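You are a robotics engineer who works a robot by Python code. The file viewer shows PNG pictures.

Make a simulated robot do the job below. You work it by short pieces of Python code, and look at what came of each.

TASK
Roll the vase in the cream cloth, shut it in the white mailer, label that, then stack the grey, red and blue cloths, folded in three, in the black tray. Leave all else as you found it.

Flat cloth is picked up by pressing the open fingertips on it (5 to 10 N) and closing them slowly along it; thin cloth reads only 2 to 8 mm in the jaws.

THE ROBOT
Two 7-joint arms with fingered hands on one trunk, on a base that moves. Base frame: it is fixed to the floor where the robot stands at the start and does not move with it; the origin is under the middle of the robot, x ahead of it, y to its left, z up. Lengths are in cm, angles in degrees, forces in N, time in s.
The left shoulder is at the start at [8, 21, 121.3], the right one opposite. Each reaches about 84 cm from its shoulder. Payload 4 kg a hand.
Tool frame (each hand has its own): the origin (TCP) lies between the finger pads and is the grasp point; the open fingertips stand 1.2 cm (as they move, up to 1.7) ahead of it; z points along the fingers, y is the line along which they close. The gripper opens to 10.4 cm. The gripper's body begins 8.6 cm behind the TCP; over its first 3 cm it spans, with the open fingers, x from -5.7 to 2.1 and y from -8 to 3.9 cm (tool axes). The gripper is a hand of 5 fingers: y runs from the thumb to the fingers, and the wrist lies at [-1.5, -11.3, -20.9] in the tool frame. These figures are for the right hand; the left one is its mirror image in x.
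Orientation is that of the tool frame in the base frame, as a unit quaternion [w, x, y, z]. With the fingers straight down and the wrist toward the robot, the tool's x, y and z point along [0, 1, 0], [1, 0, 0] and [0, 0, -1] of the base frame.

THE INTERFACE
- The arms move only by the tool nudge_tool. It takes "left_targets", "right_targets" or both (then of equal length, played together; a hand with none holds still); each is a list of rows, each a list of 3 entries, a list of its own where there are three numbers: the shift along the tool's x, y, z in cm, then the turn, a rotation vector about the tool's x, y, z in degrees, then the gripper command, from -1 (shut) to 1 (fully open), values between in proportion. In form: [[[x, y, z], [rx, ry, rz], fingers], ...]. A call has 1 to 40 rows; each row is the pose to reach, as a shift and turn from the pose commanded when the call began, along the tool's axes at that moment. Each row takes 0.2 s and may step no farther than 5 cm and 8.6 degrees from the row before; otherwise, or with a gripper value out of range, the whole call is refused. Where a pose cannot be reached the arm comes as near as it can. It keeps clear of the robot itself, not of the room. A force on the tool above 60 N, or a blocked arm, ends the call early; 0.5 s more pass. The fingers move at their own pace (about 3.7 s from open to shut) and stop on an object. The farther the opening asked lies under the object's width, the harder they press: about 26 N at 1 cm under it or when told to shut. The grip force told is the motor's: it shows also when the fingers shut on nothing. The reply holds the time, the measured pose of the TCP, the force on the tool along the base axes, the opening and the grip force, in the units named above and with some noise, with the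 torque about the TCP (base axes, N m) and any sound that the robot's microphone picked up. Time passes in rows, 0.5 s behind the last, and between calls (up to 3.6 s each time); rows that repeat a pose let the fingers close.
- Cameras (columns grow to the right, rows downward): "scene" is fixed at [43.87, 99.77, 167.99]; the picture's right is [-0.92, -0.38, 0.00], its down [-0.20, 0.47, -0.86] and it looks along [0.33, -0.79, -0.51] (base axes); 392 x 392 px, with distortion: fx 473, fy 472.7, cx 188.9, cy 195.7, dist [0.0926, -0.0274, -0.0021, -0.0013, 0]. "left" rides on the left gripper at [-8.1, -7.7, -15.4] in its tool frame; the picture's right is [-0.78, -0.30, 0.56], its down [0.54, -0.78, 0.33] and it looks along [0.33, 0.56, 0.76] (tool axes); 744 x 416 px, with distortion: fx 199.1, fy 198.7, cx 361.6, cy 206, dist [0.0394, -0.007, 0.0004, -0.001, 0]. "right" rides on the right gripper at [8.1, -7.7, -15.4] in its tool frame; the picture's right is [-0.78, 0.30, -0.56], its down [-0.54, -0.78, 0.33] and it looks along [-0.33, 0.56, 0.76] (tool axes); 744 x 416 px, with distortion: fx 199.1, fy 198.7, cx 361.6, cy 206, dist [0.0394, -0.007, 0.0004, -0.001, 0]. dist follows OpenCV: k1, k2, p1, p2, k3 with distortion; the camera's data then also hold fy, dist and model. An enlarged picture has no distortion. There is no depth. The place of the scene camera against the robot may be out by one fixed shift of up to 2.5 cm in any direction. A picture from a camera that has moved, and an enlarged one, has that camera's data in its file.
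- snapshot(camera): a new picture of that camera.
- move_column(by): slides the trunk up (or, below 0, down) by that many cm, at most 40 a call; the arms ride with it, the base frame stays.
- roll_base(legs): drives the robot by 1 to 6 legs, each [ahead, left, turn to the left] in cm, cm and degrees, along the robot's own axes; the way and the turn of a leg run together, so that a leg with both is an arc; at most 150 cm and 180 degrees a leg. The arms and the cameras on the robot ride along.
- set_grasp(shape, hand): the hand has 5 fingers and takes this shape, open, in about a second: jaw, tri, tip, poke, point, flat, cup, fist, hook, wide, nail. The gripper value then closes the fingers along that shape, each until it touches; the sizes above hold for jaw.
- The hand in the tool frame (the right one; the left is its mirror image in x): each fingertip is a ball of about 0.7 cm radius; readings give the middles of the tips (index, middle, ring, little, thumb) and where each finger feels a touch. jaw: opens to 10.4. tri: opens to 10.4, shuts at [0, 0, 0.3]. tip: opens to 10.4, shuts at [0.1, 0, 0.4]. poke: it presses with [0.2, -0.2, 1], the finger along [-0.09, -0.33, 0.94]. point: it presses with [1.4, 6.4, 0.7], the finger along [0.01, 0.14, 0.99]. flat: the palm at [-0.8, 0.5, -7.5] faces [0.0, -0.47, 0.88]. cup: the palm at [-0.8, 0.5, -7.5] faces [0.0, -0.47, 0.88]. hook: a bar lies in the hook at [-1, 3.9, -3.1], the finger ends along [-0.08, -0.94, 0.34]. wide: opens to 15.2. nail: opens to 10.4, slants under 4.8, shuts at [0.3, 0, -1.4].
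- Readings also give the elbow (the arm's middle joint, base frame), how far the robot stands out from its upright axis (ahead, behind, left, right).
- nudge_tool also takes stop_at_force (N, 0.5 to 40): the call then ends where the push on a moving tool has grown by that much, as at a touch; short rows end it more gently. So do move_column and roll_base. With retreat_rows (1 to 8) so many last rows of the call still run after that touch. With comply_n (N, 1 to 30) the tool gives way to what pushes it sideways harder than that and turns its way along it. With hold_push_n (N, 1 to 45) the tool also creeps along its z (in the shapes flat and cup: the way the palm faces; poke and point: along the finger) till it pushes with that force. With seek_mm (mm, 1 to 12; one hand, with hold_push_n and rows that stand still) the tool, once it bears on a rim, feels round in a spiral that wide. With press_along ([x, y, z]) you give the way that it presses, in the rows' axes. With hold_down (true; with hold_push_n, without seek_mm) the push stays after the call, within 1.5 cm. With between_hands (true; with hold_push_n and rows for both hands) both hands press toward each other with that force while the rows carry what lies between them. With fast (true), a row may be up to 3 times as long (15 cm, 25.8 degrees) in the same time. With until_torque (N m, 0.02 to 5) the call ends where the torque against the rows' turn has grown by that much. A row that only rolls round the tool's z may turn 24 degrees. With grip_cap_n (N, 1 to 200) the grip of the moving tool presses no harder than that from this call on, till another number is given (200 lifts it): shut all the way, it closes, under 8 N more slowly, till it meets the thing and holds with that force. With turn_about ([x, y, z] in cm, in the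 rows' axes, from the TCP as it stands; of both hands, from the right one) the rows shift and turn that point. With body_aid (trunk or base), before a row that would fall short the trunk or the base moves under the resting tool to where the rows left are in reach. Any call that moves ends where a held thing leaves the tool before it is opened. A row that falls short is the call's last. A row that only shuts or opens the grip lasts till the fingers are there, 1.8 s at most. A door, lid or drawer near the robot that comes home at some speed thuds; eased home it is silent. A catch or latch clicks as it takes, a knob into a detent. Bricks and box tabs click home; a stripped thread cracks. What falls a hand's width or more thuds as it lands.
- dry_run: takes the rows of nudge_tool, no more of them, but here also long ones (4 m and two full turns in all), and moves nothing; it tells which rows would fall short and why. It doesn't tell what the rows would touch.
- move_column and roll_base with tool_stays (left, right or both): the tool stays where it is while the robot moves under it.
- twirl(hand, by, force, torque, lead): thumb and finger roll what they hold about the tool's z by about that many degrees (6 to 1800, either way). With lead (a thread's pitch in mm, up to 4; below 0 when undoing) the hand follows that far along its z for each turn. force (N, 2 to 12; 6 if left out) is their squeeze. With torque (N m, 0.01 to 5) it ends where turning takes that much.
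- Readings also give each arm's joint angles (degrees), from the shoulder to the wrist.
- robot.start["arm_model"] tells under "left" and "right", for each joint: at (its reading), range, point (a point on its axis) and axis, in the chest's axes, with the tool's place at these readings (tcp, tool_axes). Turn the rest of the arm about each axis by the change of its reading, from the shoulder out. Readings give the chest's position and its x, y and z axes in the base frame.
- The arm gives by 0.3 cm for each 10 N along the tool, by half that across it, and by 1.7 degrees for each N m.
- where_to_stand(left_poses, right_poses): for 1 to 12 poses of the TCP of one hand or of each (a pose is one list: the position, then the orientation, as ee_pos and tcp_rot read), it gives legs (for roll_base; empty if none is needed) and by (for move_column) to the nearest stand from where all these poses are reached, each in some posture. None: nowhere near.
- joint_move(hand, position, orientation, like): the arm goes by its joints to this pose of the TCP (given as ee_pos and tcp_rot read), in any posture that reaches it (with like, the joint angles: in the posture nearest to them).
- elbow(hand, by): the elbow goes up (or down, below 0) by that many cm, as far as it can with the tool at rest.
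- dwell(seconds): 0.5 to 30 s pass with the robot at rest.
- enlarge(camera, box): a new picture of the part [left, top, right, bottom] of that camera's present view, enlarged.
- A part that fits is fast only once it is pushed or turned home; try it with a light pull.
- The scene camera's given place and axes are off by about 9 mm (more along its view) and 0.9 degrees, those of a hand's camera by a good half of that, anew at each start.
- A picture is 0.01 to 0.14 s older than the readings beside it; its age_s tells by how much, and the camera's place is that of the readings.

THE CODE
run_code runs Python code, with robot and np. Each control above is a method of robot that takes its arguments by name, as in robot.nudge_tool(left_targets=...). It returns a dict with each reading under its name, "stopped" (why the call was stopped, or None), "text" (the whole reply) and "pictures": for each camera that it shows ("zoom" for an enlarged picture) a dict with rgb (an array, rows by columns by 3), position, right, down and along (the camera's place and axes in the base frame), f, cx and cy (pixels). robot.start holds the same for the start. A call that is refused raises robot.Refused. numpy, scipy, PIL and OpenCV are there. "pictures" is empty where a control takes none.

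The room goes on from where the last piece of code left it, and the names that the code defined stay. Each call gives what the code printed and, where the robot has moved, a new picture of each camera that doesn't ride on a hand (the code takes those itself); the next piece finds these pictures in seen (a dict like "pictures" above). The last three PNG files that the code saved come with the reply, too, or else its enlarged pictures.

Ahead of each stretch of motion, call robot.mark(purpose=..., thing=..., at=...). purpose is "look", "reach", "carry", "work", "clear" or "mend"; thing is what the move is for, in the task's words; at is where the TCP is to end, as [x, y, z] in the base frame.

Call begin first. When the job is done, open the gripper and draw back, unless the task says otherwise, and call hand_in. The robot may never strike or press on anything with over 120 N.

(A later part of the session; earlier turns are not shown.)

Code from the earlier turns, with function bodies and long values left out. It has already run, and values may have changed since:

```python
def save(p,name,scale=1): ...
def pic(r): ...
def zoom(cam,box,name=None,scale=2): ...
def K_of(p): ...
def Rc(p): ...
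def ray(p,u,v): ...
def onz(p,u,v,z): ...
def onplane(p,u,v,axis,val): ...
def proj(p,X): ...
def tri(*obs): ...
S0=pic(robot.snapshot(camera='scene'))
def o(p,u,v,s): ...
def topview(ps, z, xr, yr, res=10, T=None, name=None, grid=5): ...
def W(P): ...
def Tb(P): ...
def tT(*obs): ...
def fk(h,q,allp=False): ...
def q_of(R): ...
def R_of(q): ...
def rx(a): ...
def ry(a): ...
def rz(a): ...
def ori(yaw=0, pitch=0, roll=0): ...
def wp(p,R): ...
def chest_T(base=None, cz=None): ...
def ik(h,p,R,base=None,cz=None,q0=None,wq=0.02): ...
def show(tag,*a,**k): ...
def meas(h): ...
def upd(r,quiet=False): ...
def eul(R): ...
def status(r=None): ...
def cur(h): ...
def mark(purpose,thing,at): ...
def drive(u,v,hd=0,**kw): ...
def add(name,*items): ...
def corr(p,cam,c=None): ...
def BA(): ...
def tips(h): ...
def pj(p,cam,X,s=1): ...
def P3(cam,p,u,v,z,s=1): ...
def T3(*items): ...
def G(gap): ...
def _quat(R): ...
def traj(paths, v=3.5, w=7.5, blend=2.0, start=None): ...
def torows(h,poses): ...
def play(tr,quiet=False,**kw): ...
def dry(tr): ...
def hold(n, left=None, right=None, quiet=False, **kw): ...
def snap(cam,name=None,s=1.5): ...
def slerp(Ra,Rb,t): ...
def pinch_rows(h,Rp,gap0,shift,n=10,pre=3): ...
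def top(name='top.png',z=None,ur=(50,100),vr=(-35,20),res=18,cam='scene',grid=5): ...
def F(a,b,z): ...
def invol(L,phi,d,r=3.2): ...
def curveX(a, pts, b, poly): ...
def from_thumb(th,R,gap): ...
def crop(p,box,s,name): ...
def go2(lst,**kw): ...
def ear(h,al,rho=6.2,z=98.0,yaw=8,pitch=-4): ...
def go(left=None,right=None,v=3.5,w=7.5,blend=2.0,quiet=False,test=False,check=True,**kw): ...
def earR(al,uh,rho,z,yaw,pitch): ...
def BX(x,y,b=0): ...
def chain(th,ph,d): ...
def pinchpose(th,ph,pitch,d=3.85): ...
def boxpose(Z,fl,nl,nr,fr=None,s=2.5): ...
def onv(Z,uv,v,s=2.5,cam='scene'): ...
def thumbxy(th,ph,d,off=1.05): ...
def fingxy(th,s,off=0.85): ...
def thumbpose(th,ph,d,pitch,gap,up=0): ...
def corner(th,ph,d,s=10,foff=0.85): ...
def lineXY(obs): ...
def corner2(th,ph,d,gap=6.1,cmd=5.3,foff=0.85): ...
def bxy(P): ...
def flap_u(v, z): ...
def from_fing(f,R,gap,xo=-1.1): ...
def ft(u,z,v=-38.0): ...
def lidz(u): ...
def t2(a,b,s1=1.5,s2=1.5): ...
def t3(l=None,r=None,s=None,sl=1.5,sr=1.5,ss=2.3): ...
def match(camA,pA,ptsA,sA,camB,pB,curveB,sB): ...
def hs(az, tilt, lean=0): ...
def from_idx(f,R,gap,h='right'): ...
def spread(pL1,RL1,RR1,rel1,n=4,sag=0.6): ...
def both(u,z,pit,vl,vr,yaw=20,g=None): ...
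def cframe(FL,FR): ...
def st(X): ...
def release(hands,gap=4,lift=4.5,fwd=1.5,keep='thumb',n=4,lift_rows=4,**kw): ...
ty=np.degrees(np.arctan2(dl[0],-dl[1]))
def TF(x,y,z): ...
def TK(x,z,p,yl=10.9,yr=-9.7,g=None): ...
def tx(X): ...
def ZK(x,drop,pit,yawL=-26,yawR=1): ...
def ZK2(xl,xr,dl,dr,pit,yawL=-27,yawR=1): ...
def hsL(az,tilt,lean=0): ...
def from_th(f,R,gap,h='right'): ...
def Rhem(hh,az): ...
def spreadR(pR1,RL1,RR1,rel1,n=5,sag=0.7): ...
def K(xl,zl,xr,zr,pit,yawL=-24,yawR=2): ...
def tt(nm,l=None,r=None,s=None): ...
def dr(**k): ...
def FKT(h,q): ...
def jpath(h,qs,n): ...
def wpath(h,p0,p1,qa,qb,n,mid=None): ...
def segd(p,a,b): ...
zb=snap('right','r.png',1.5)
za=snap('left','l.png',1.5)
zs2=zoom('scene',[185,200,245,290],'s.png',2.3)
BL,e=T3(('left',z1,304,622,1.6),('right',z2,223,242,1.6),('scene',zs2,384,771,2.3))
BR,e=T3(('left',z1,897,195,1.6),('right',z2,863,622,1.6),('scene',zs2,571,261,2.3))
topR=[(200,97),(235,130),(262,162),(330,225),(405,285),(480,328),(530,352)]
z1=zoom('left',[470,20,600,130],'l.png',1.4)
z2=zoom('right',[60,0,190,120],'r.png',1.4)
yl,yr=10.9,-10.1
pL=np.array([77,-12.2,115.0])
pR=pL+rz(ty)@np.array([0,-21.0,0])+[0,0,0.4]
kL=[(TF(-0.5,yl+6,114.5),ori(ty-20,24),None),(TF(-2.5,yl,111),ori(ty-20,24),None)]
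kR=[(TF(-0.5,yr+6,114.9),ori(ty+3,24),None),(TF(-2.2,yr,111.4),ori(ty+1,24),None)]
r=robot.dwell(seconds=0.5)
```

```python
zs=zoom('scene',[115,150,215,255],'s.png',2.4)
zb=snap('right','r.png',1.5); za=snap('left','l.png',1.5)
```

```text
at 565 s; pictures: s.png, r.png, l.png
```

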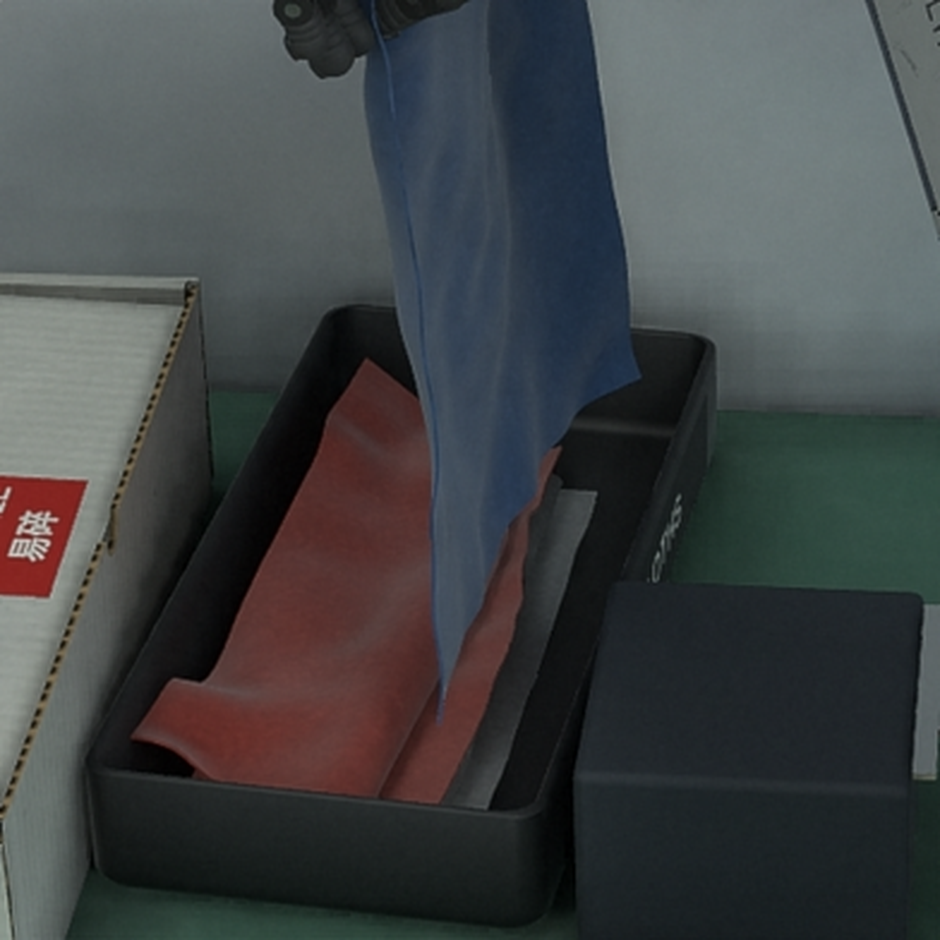

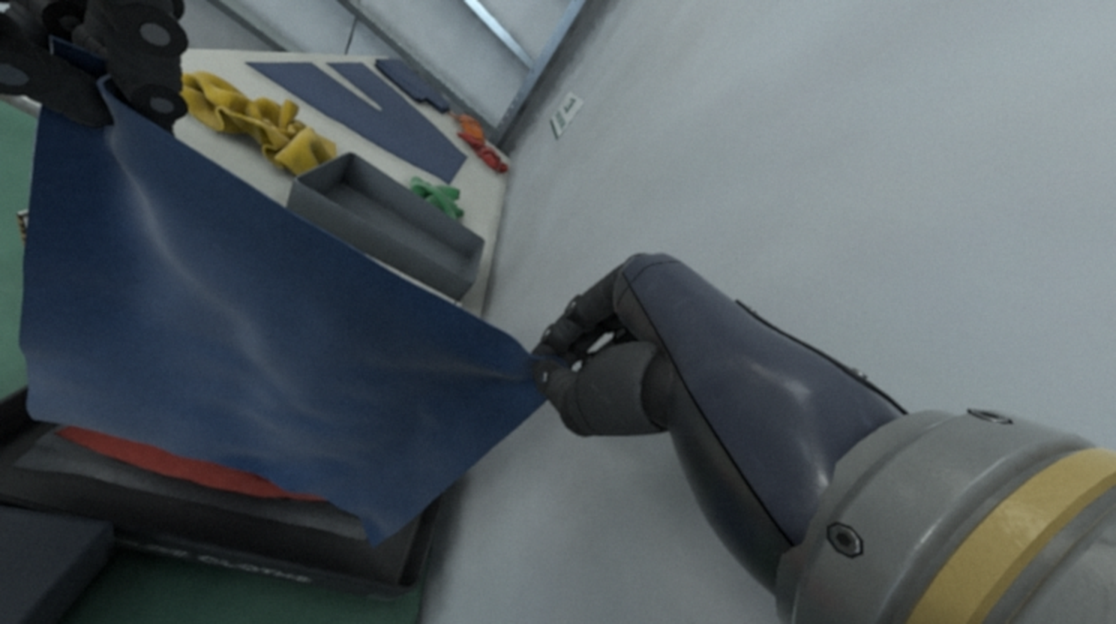

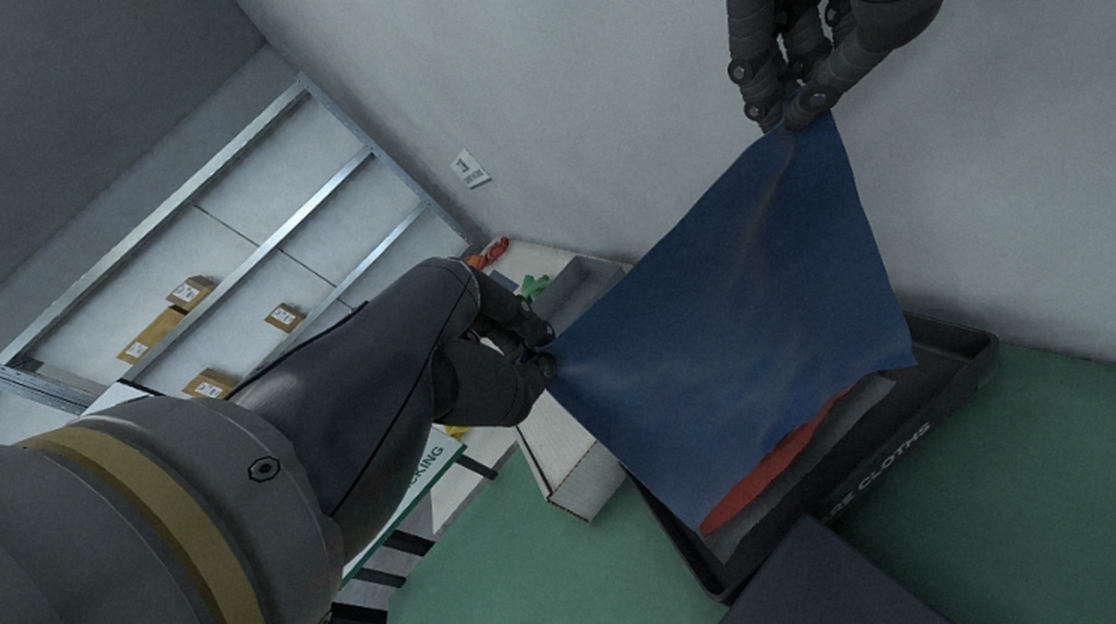

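```python
tt('BL',l=(698,530),r=(30,417),s=(440,722))
tt('BR',l=(917,365),r=(373,545),s=(641,377))
tt('m',l=(860,378),r=(360,517),s=(585,407))
tt('m2',l=(795,428),r=(280,485),s=(525,505))
```

```text
BL [-3.9 13.2 86.5] [0.46, 0.42, 0.13]
BR [ -5.4 -11.   86.1] [0.36, 0.34, 0.18]
m [-3.6 -8.4 86. ] [0.28, 0.19, 0.26]
m2 [-3.2 -1.1 86. ] [0.32, 0.25, 0.19]
at 565 s; pictures: none, as the robot has not moved
```

```python
zf=83.1; LhL,LhR=24.7,25.2; yl,yr=10.75,-10.25
ks=[ZK2(-2.6,-2.1,0.2,0.2,24,-20,1),ZK2(1.0,1.4,1.8,1.8,24,-22,1),ZK2(4.0,4.4,4.4,4.4,24,-25,0),ZK2(6.4,6.7,7.8,7.8,24,-27,0)]
mark('work','blue cloth',ks[-1][1][0])
r=go(left=[k[0] for k in ks],right=[k[1] for k in ks],v=[1.0,1.0,1.1,1.1],blend=1.5)
zs=zoom('scene',[115,175,195,255],'s.png',2.4)
zb=snap('right','r.png',1.5); za=snap('left','l.png',1.5)
```

```text
> left joints allow a turn about the tool's z of: [70.0, -80.0]
  > right joints allow a turn about the tool's z of: [190.0, -150.0]
L [100.8  -35.76 100.06] ypr [-33.1  24.1   0.1] F [ 1.2 -0.9  0.5] gap 0.0 gf 25.8 q [-25  56 -24  57   5 -50  17] elb [ 67.  -3. 103.]
R [ 98.78 -56.63 100.48] ypr [-6.1 24.  -0. ] F [0.  0.7 0.7] gap 0.39 gf 25.9 q [ 31  37  -2  88  23 -68 -20] elb [ 59. -45.  96.]
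t 568.7 base [ 37.04 -15.15] 0.0 cz 121.43
at 569 s; pictures: scene, s.png, r.png, l.png
```

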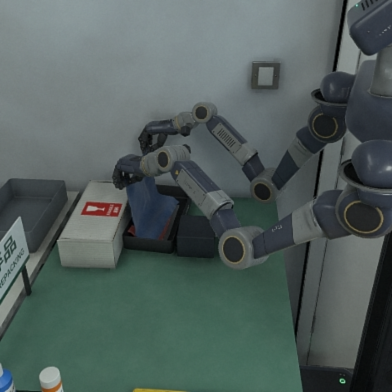

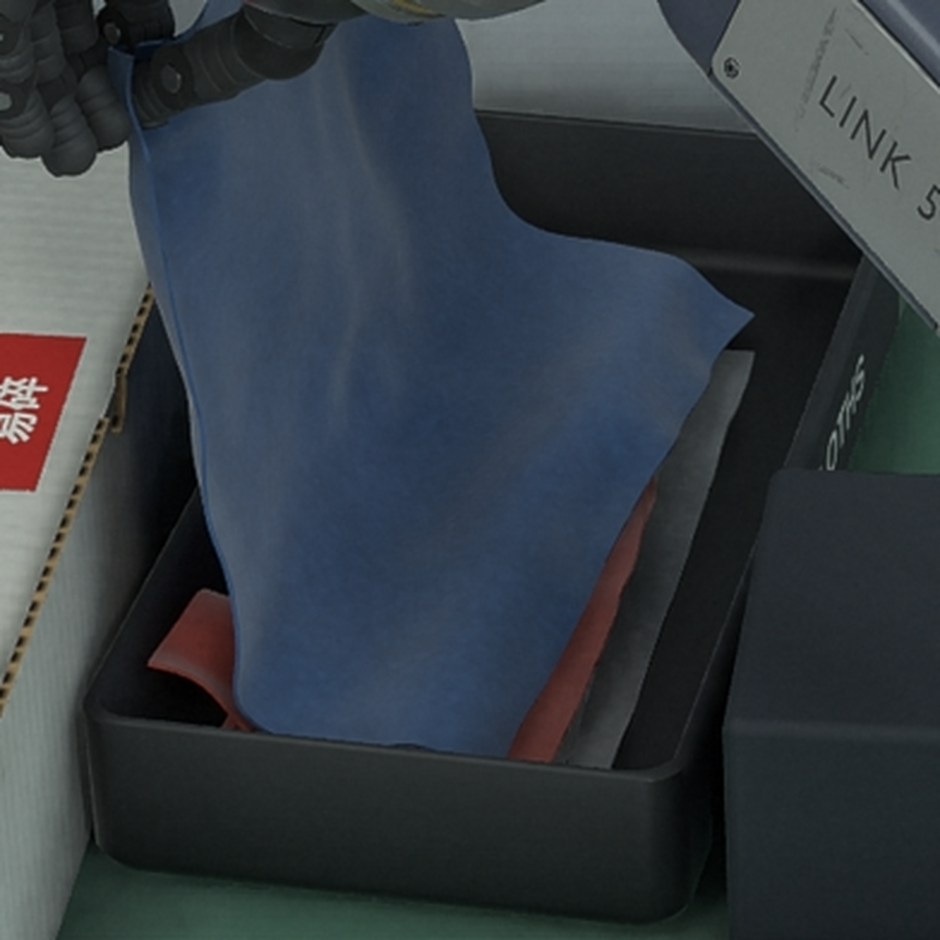

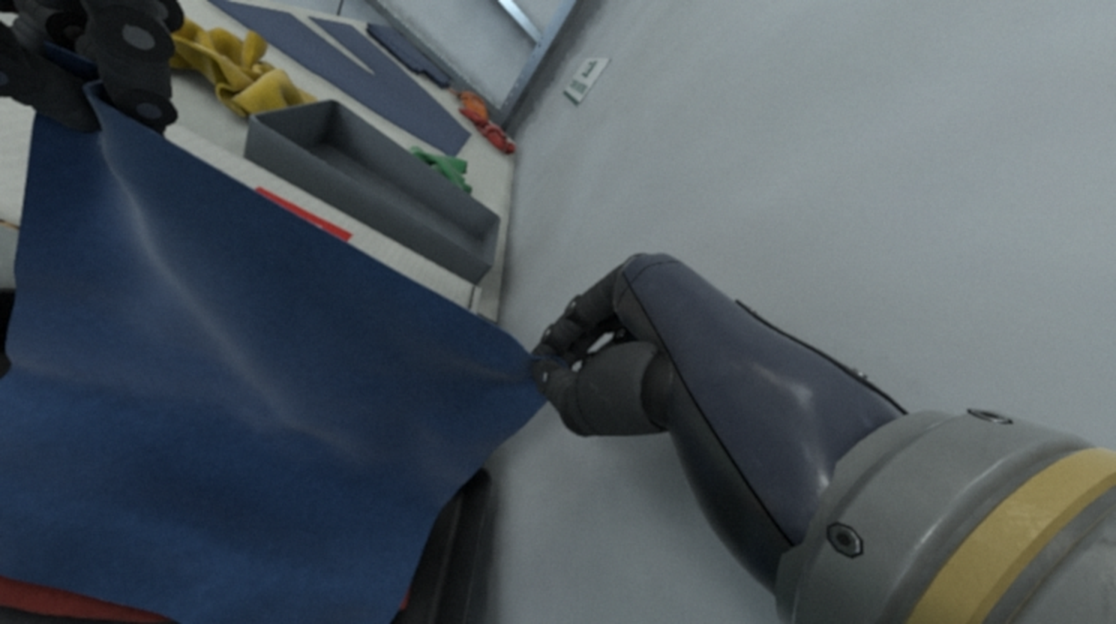

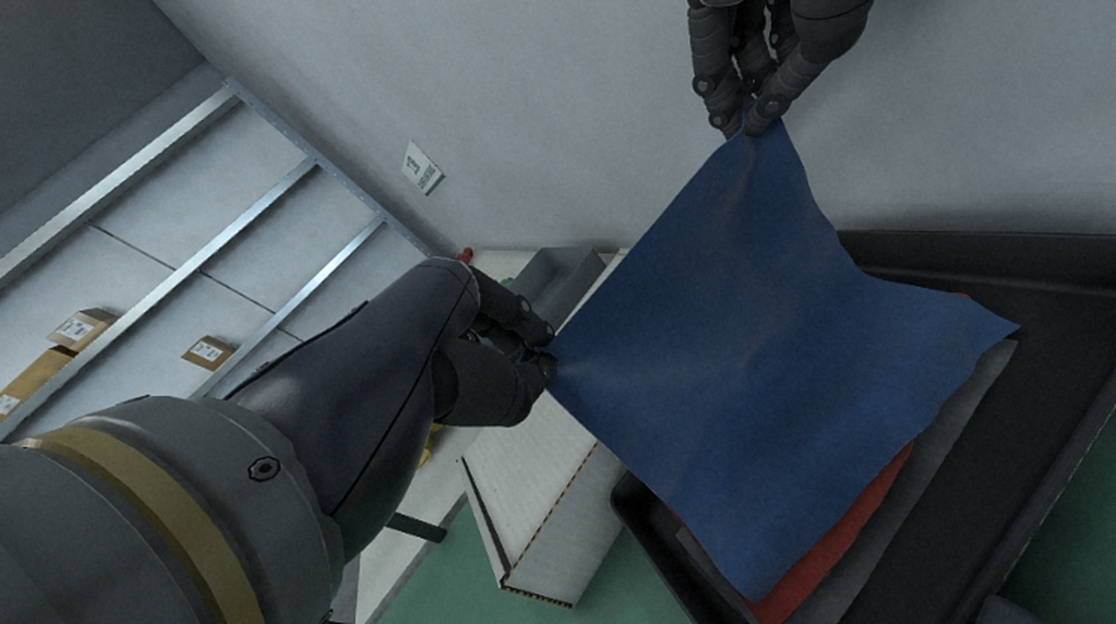

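```python
tt('BR',l=(1021,327),s=(754,315))
for p in [(753,603),(820,540),(880,470),(930,420),(975,365)]: print(p,tx(P3('left',za,*p,83.0,1.5)).round(1))
for p in [(510,755),(580,620),(655,480),(700,390)]: print(p,tx(P3('scene',zs,*p,83.0,2.4)).round(1))
print('right edge'); 
for X in match('left',za,[(960,295),(900,283),(860,268),(835,232),(808,185)],1.5,'scene',zs,[(754,315),(680,258),(600,240),(540,228),(505,205),(490,160),(472,100),(468,50)],2.4): print([tx(x).round(1) for x in X])
```

```text
BR [ -3.4 -12.7  80.8] [0.03, 0.03]
(753, 603) [-2.  12.6 83. ]
(820, 540) [-2.6  7.  83. ]
(880, 470) [-2.9  1.3 83. ]
(930, 420) [-3.2 -3.1 83. ]
(975, 365) [-3.3 -7.7 83. ]
(510, 755) [-2.7 13.2 83. ]
(580, 620) [-3.   6.9 83. ]
(655, 480) [-3.4 -0.1 83. ]
(700, 390) [-3.5 -4.9 83. ]
right edge
(960, 295) [([91.2, -59.4, 81.9], 0.03)]
(900, 283) [([94.2, -59.9, 82.3], 0.01)]
(860, 268) [([96.4, -60.0, 83.8], 0.01)]
(835, 232) [([96.9, -59.1, 88.9], 0.03)]
(808, 185) []
[array([ -0.5, -13.7,  81.9])]
[array([  2.5, -13.9,  82.3])]
[array([  4.7, -13.7,  83.8])]
[array([  5.2, -12.8,  88.9])]
[]
at 569 s; pictures: none, as the robot has not moved
```

```python
yl,yr=10.9,-10.1
ks=[ZK2(6.3,6.4,8.7,8.7,24,-27,0),ZK2(3.0,3.0,9.8,9.8,23,-26,0),ZK2(0.0,-0.2,12.3,12.3,21,-25,0),ZK2(-3.4,-3.7,15.7,15.7,18,-24,0),ZK2(-4.2,-4.5,16.9,16.9,17,-24,0)]
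mark('work','blue cloth',ks[-1][1][0])
r=go(left=[k[0] for k in ks],right=[k[1] for k in ks],v=[0.7,1.2,1.2,1.2,0.8],blend=1.5)
zs=zoom('scene',[120,185,190,255],'s.png',2.4)
zb=snap('right','r.png',1.5); za=snap('left','l.png',1.5)
```

```text
> left joints allow a turn about the tool's z of: [110.0, -100.0]
  > right joints allow a turn about the tool's z of: [160.0, -180.0]
L [ 90.23 -34.6   90.98] ypr [-30.4  17.4  -0. ] F [ 1.5 -0.9  2.4] gap 0.0 gf 25.9 q [-27  38 -28  74  -6 -58  29] elb [61. -1. 97.]
R [ 87.7  -55.32  91.41] ypr [-6.1 17.2 -0.2] F [1.  0.9 1.2] gap 0.36 gf 25.9 q [ 36  16   0 103  26 -70 -28] elb [ 50. -40.  92.]
t 572.8 base [ 37.05 -15.15] 0.0 cz 121.41
at 573 s; pictures: scene, s.png, r.png, l.png
```

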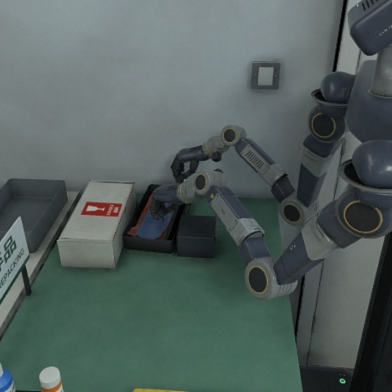

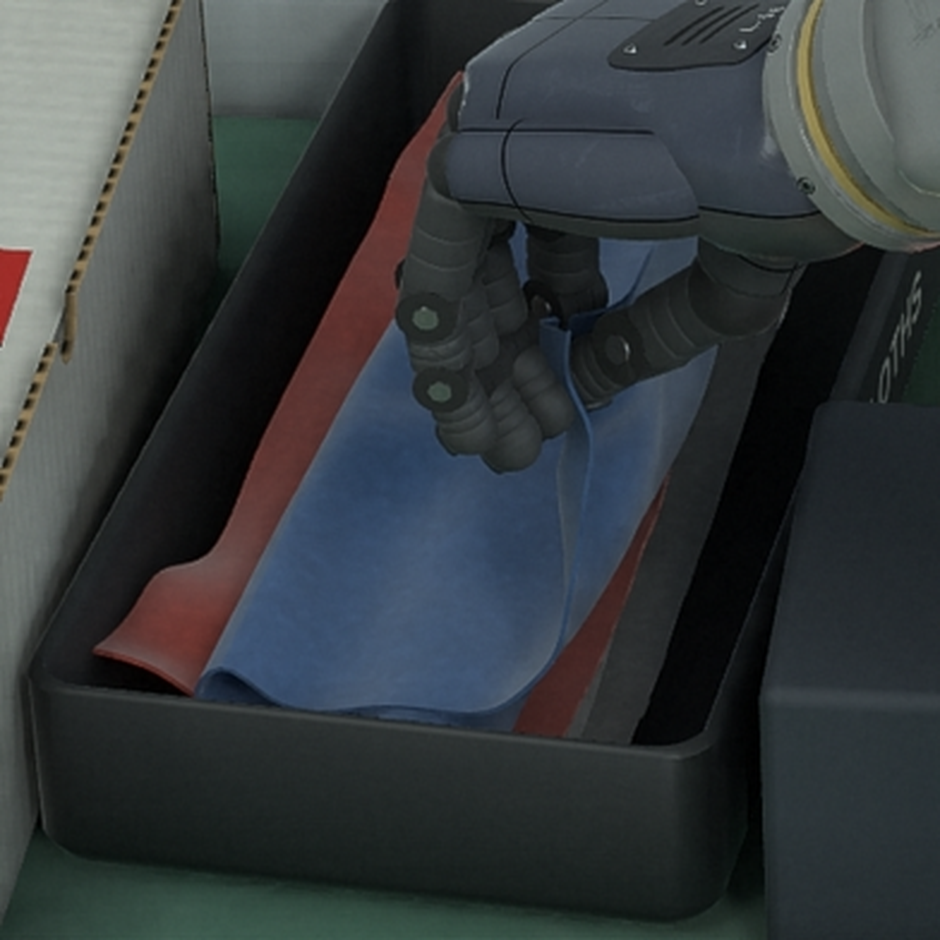

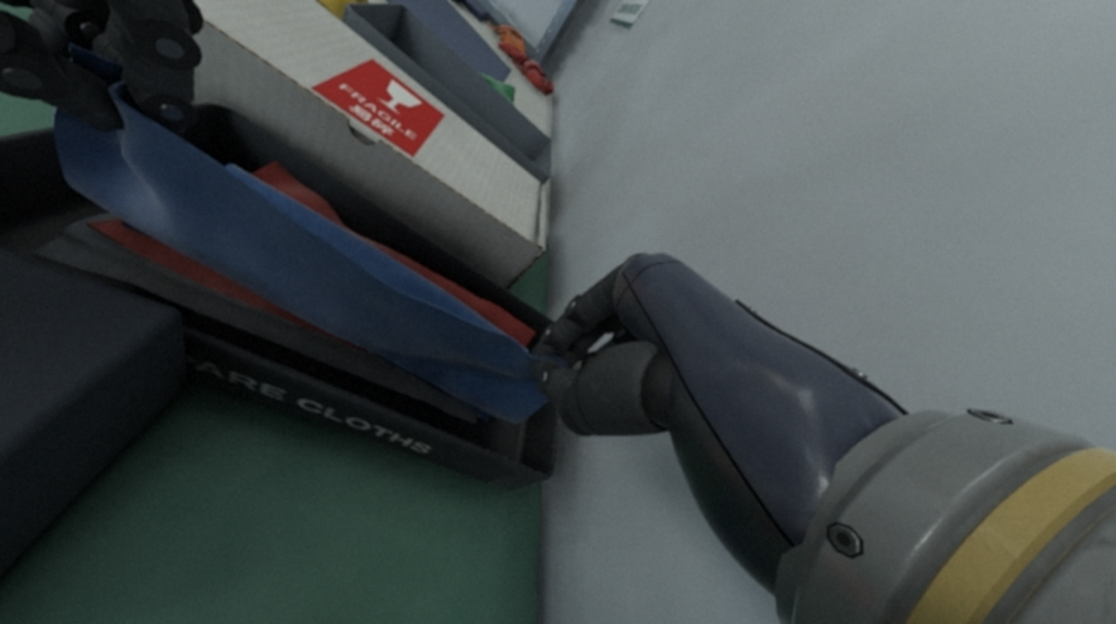

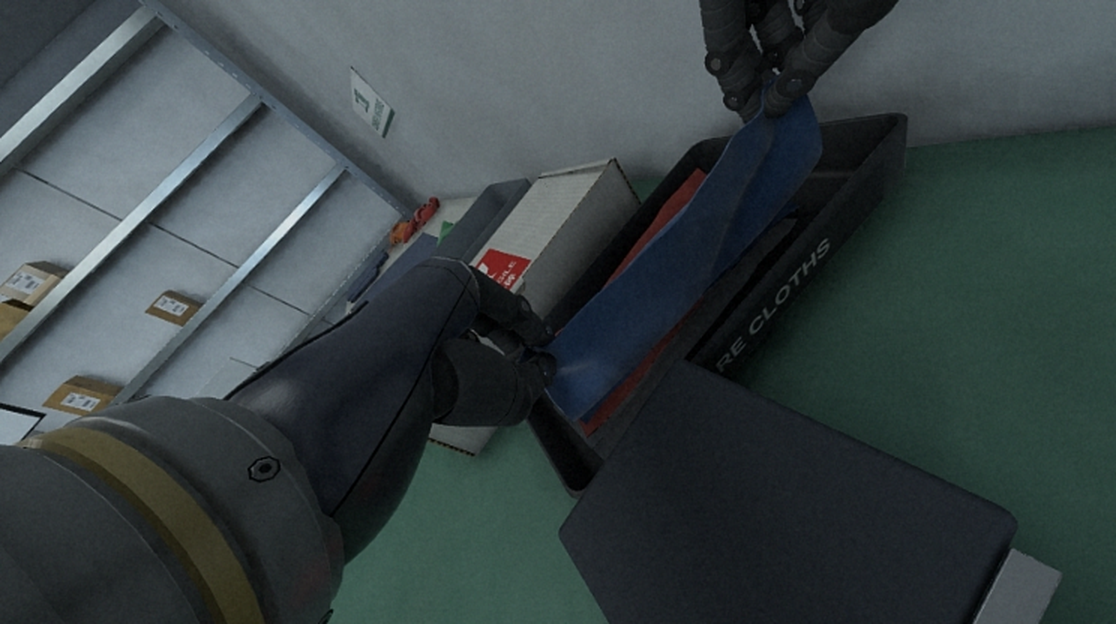

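```python
ks=[K(-2.9,90.5,-3.1,90.9,16,-23,0),K(-0.2,89.6,0.0,89.9,13,-21,1),K(2.0,88.0,2.3,88.1,11,-18,2),K(3.1,86.4,3.4,86.2,9,-16,3)]
mark('work','blue cloth',ks[-1][1][0])
r=go(left=[k[0] for k in ks],right=[k[1] for k in ks],v=[0.9,1.1,1.0,0.8],blend=1.5)
zs=zoom('scene',[120,185,190,255],'s.png',2.4)
zb=snap('right','r.png',1.5); za=snap('left','l.png',1.5)
print(tips('left').round(1)); print(tips('right').round(1))
```

```text
> left joints allow a turn about the tool's z of: [60.0, -40.0]
  > right joints allow a turn about the tool's z of: [150.0, -90.0]
L [ 97.53 -35.37  86.49] ypr [-22.3   9.2   0.2] F [-0.3  0.8 -0.9] gap 0.0 gf 25.7 q [-32  54 -24  42  -4 -52  34] elb [ 65.  -6. 102.]
R [ 95.55 -56.18  86.18] ypr [-3.2  9.   0. ] F [0.2 0.  0. ] gap 0.36 gf 26.2 q [ 32  30  -3  77  22 -66 -27] elb [ 56. -43.  94.]
t 575.6 base [ 37.04 -15.15] 0.0 cz 121.41
[[ 98.3 -36.5  86.2]
 [ 98.5 -34.6  86.3]
 [ 98.7 -33.   86.6]
 [ 99.4 -31.5  87.7]
 [ 97.8 -35.6  86.8]]
[[ 96.6 -56.   85.9]
 [ 96.3 -57.4  86.2]
 [ 95.8 -59.   86.3]
 [ 95.7 -60.5  87.5]
 [ 95.7 -56.3  86.3]]
at 576 s; pictures: scene, s.png, r.png, l.png
```

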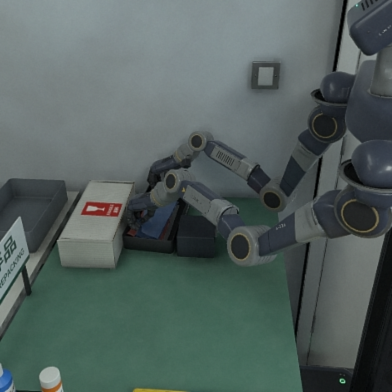

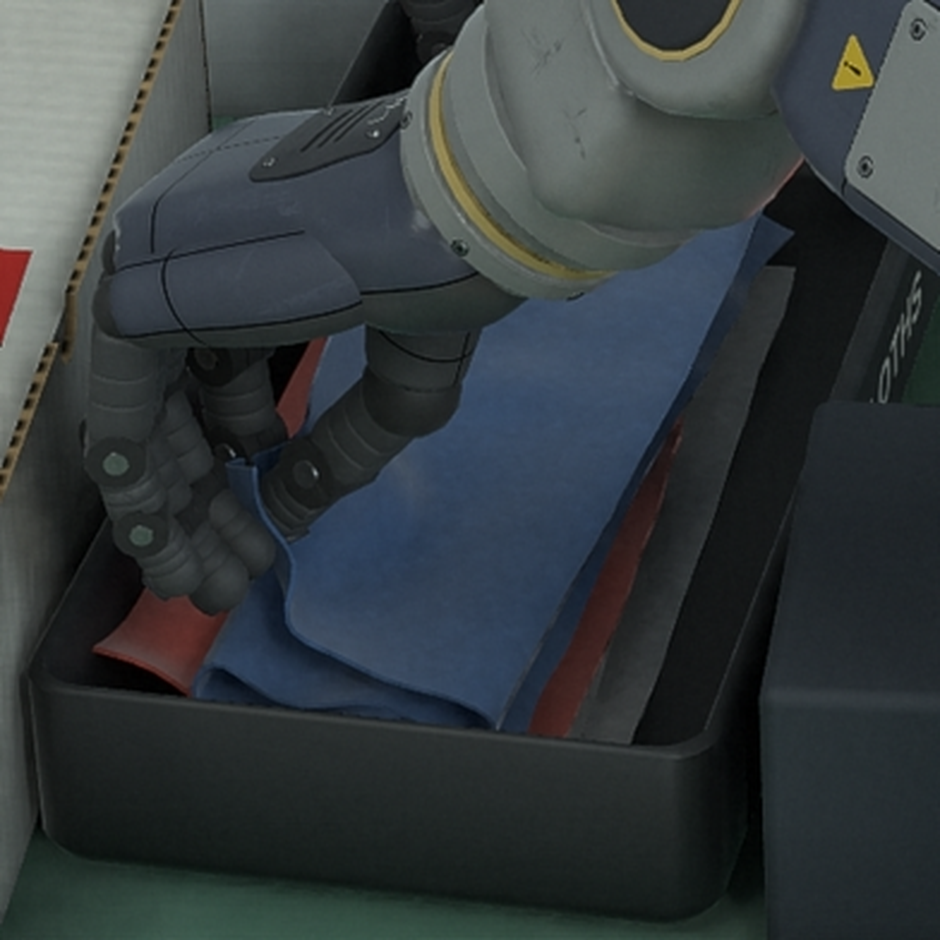

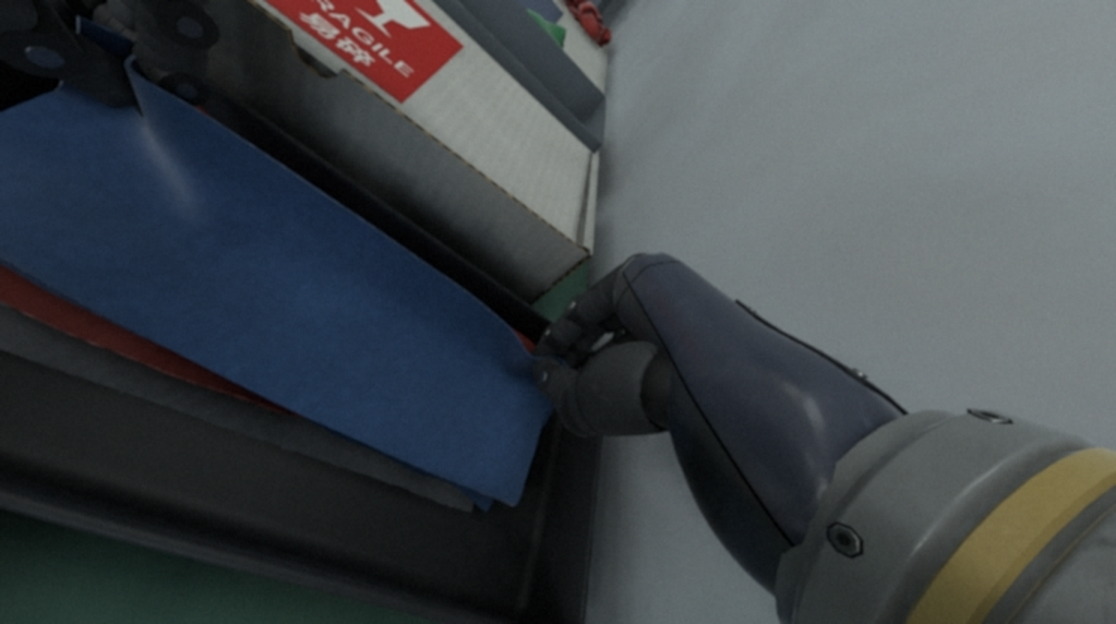

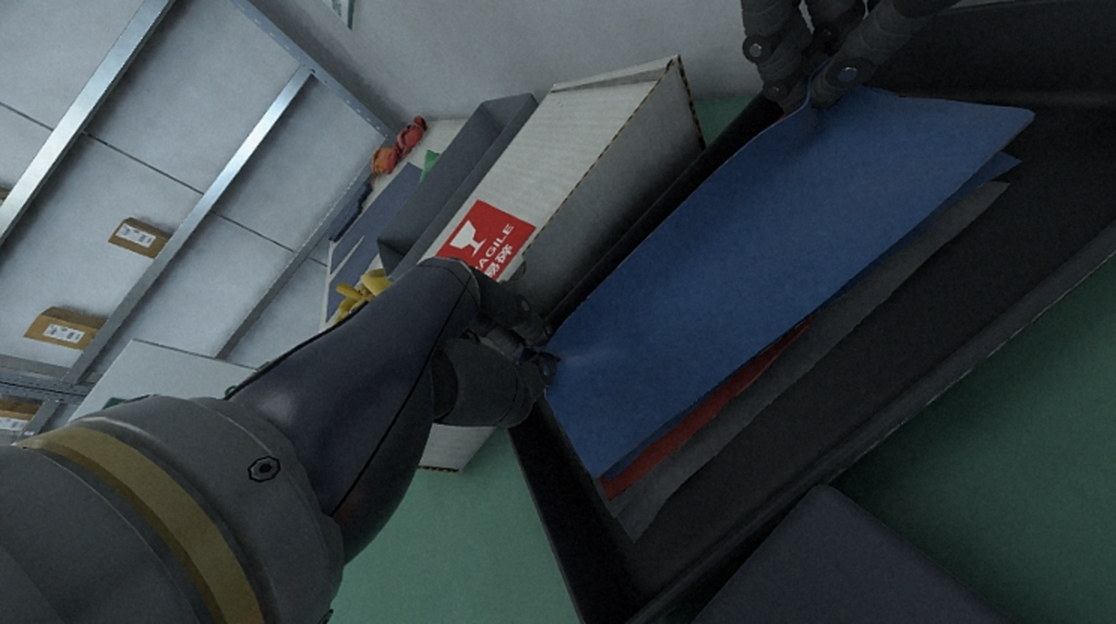

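```python
mark('clear','blue cloth',TF(2.5,yr,94))
r=release(['left','right'],gap=2.4,lift=8,fwd=0.0,keep='fingers',n=3,lift_rows=4)
zs=zoom('scene',[120,185,190,255],'s.png',2.4)
zb=snap('right','r.png',1.5); za=snap('left','l.png',1.5)
```

```text
> left joints allow a turn about the tool's z of: [80.0, -60.0]
  > right joints allow a turn about the tool's z of: [170.0, -110.0]
L [ 96.38 -34.94  94.3 ] ypr [-22.3   8.9  -0.1] F [ 0.3  0.2 -1.1] gap 2.49 gf 0.2 q [-31  56 -23  54  -2 -65  30] elb [ 66.  -6. 103.]
R [ 94.3  -56.1   94.01] ypr [-3.2  9.   0. ] F [0.9 0.5 0.7] gap 2.49 gf 0.0 q [ 34  35  -5  86  21 -79 -22] elb [ 58. -45.  96.]
t 577.8 base [ 37.04 -15.15] 0.0 cz 121.45
at 578 s; pictures: scene, s.png, r.png, l.png
```

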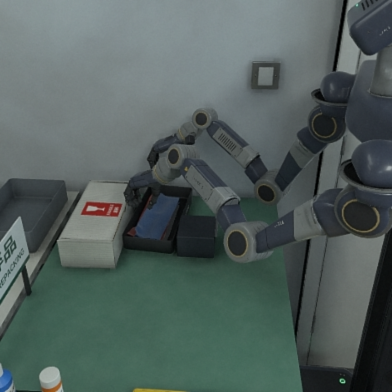

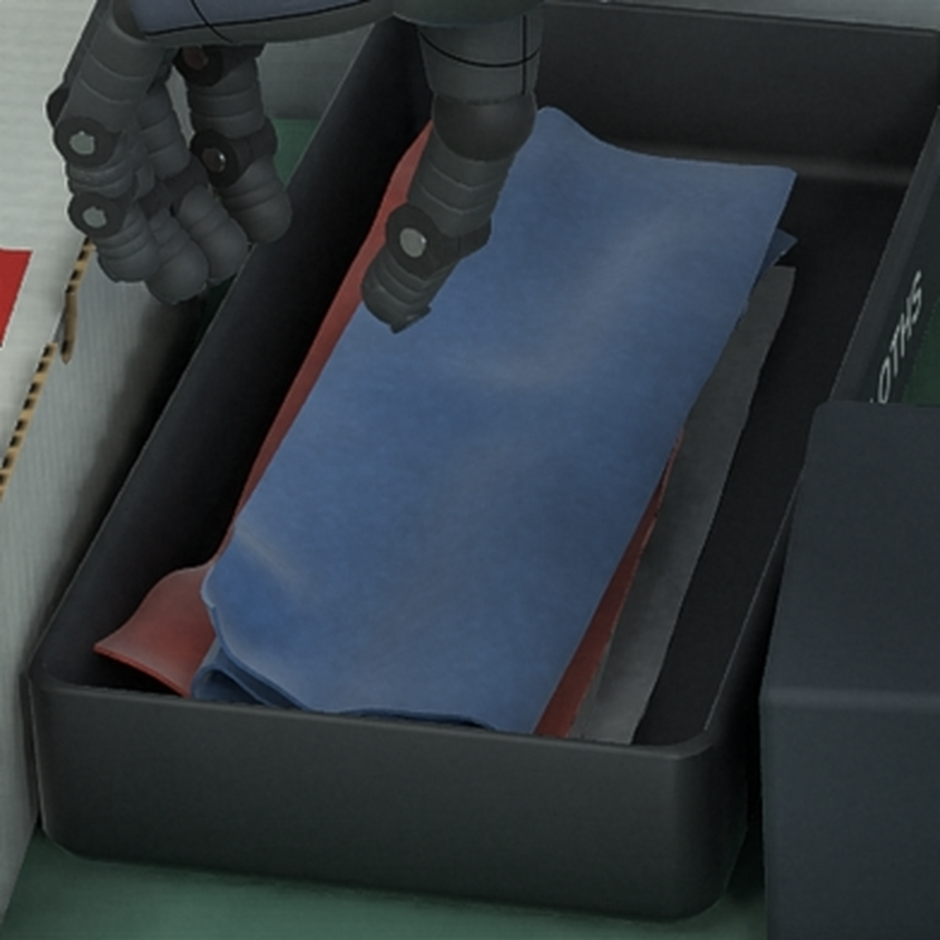

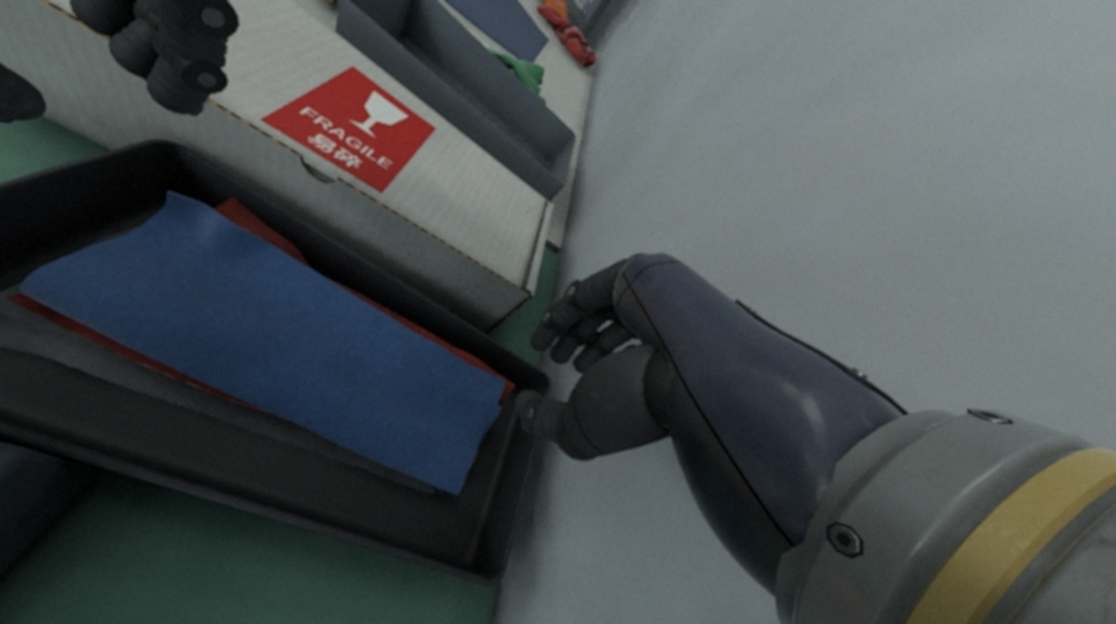

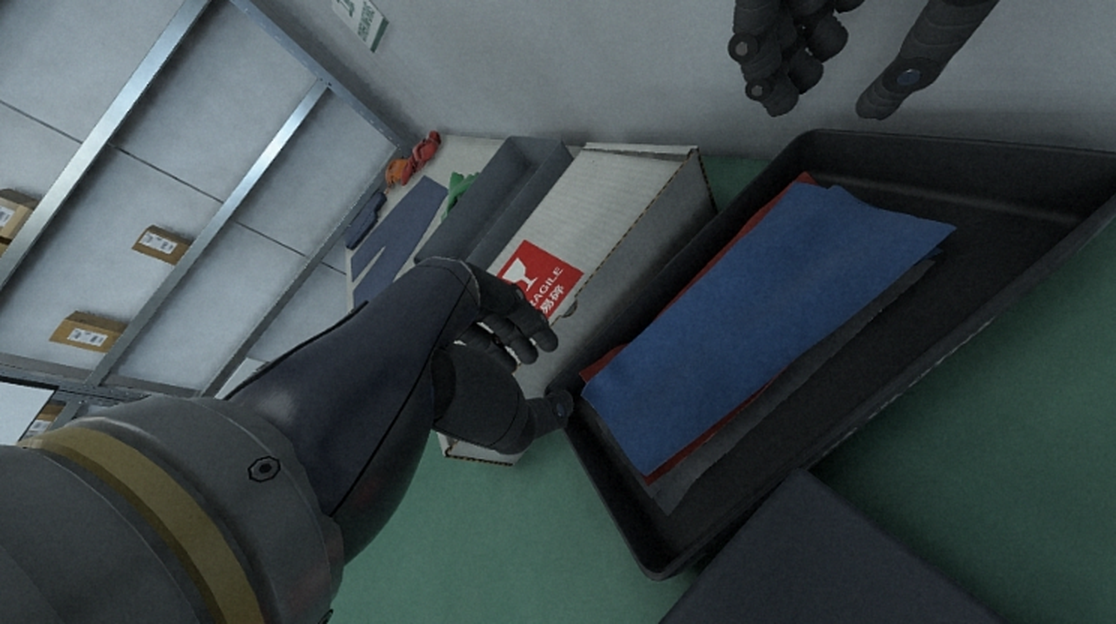

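```python
mark('clear','blue cloth',(66,-46,104))
r=go(left=[((93,-30,101),ori(-20,18),G(6)),((86,-12,104),ori(-15,25),1.0)],right=[((91,-53,101),ori(-3,18),G(6)),((85,-46,104),ori(0,25),1.0)],v=[2.5,3.0],blend=2)
r=drive(18,-15,0)
zs=zoom('scene',[45,165,225,285],'s.png',3)
zb=snap('right','r.png',1.5)
import PIL.Image as I_
a=np.asarray(S0['rgb']); b=np.asarray(snap('scene')['rgb'])
I_.fromarray(np.concatenate([a,b],1).astype('uint8')).resize((1568,784),I_.LANCZOS).save('c.png')
```

```text
> left joints allow a turn about the tool's z of: [240.0, -200.0]
  > right joints allow a turn about the tool's z of: [240.0, -210.0]
L [ 86.01 -12.05 104.01] ypr [-15.   24.9  -0.1] F [ 1.  -0.4  0. ] gap 10.39 gf 0.0 q [ -7  24 -23 122  -7 -84  15] elb [55.  5. 93.]
R [ 85.   -45.95 103.93] ypr [-0.1 24.8  0.2] F [0.5 0.8 0.1] gap 9.77 gf 0.1 q [ 32  20  -4 126  26 -86 -15] elb [ 52. -40.  92.]
t 581.5 base [ 37.04 -15.15] 0.0 cz 121.43
L [ 66.8  -11.91 103.99] ypr [-15.1  24.9  -0.1] F [-1.8 -0.1  1.1] gap 10.39 gf 0.1 q [ -7  24 -23 122  -7 -84  15] elb [36.  6. 93.]
R [ 65.77 -45.86 103.94] ypr [-0.2 24.8  0.2] F [1.2 0.4 1.1] gap 9.77 gf 0.1 q [ 32  20  -4 125  26 -86 -15] elb [ 33. -40.  92.]
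t 583.8 base [ 17.88 -14.84] -0.1 cz 121.42
at 585 s; pictures: scene, s.png, r.png, c.png
```

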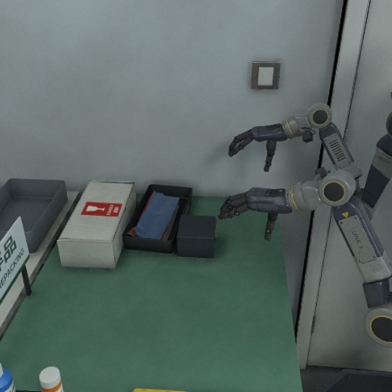

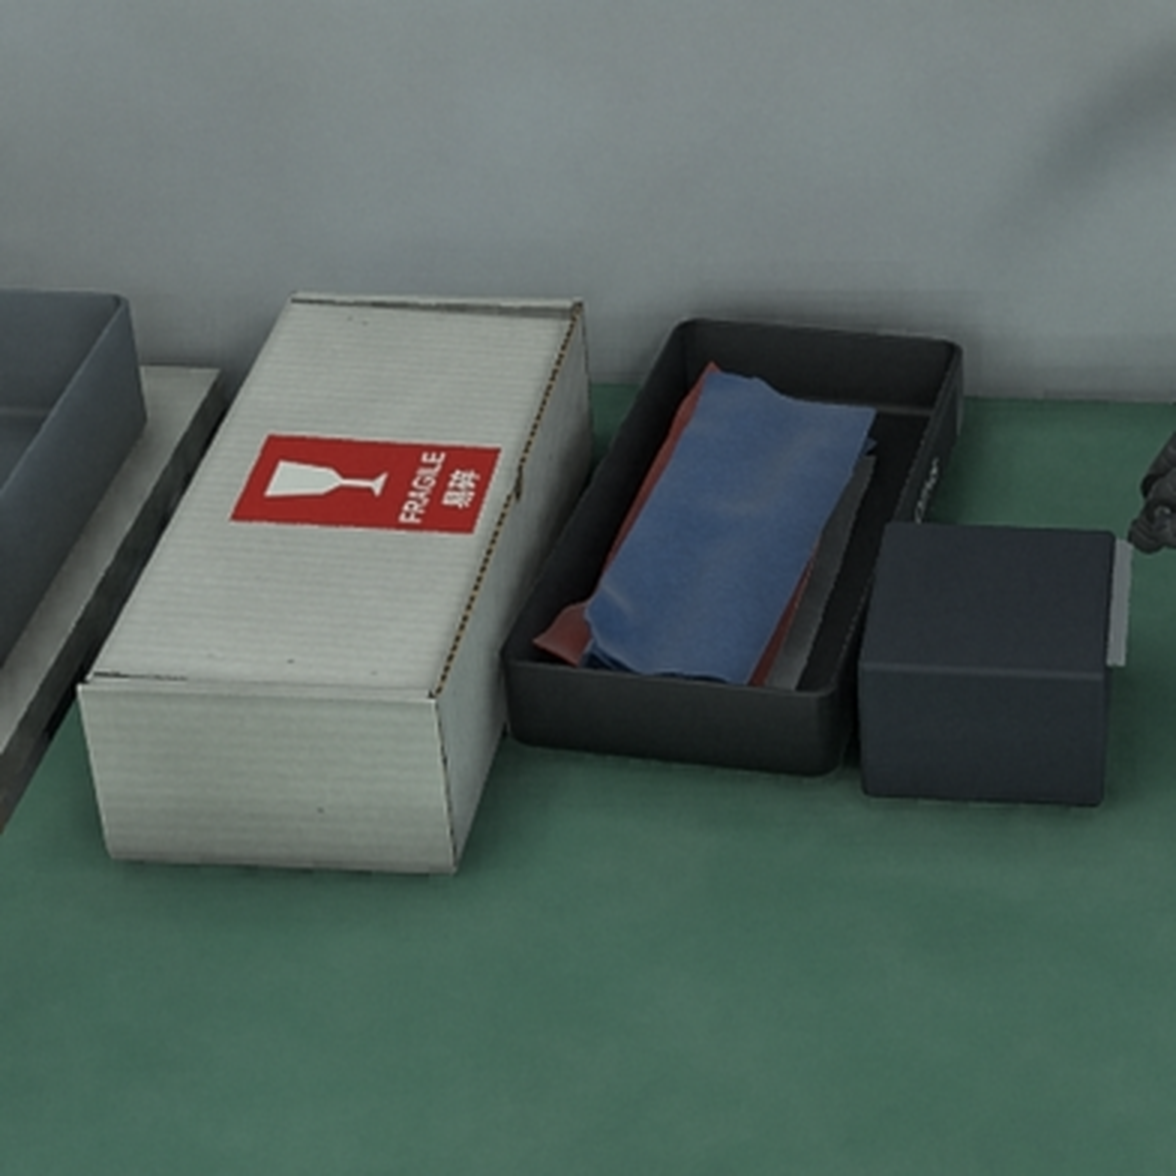

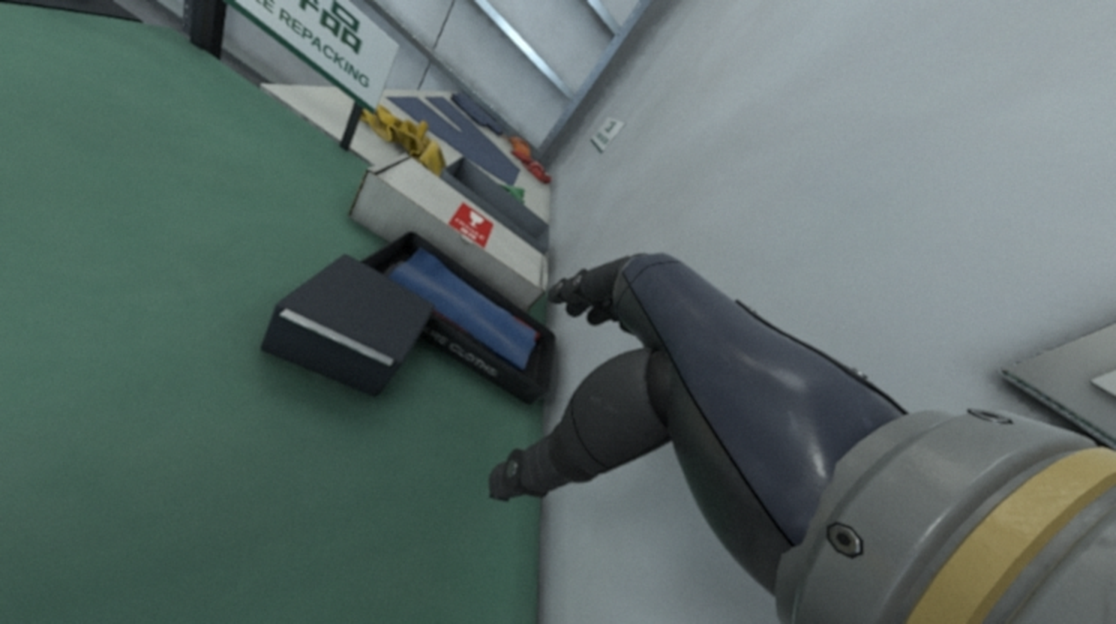

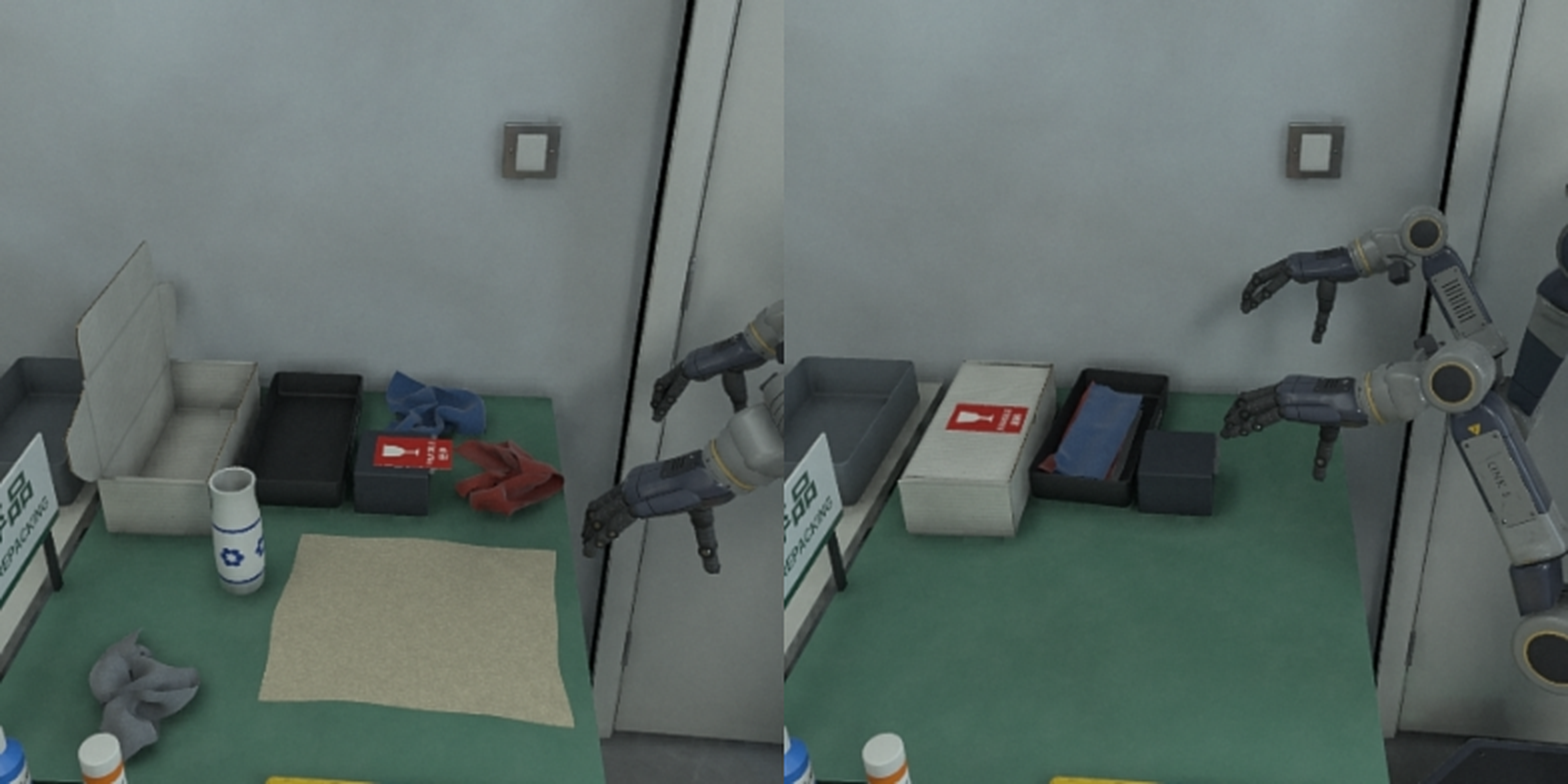

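Request:
hand_in()

```text
Handed in.
```

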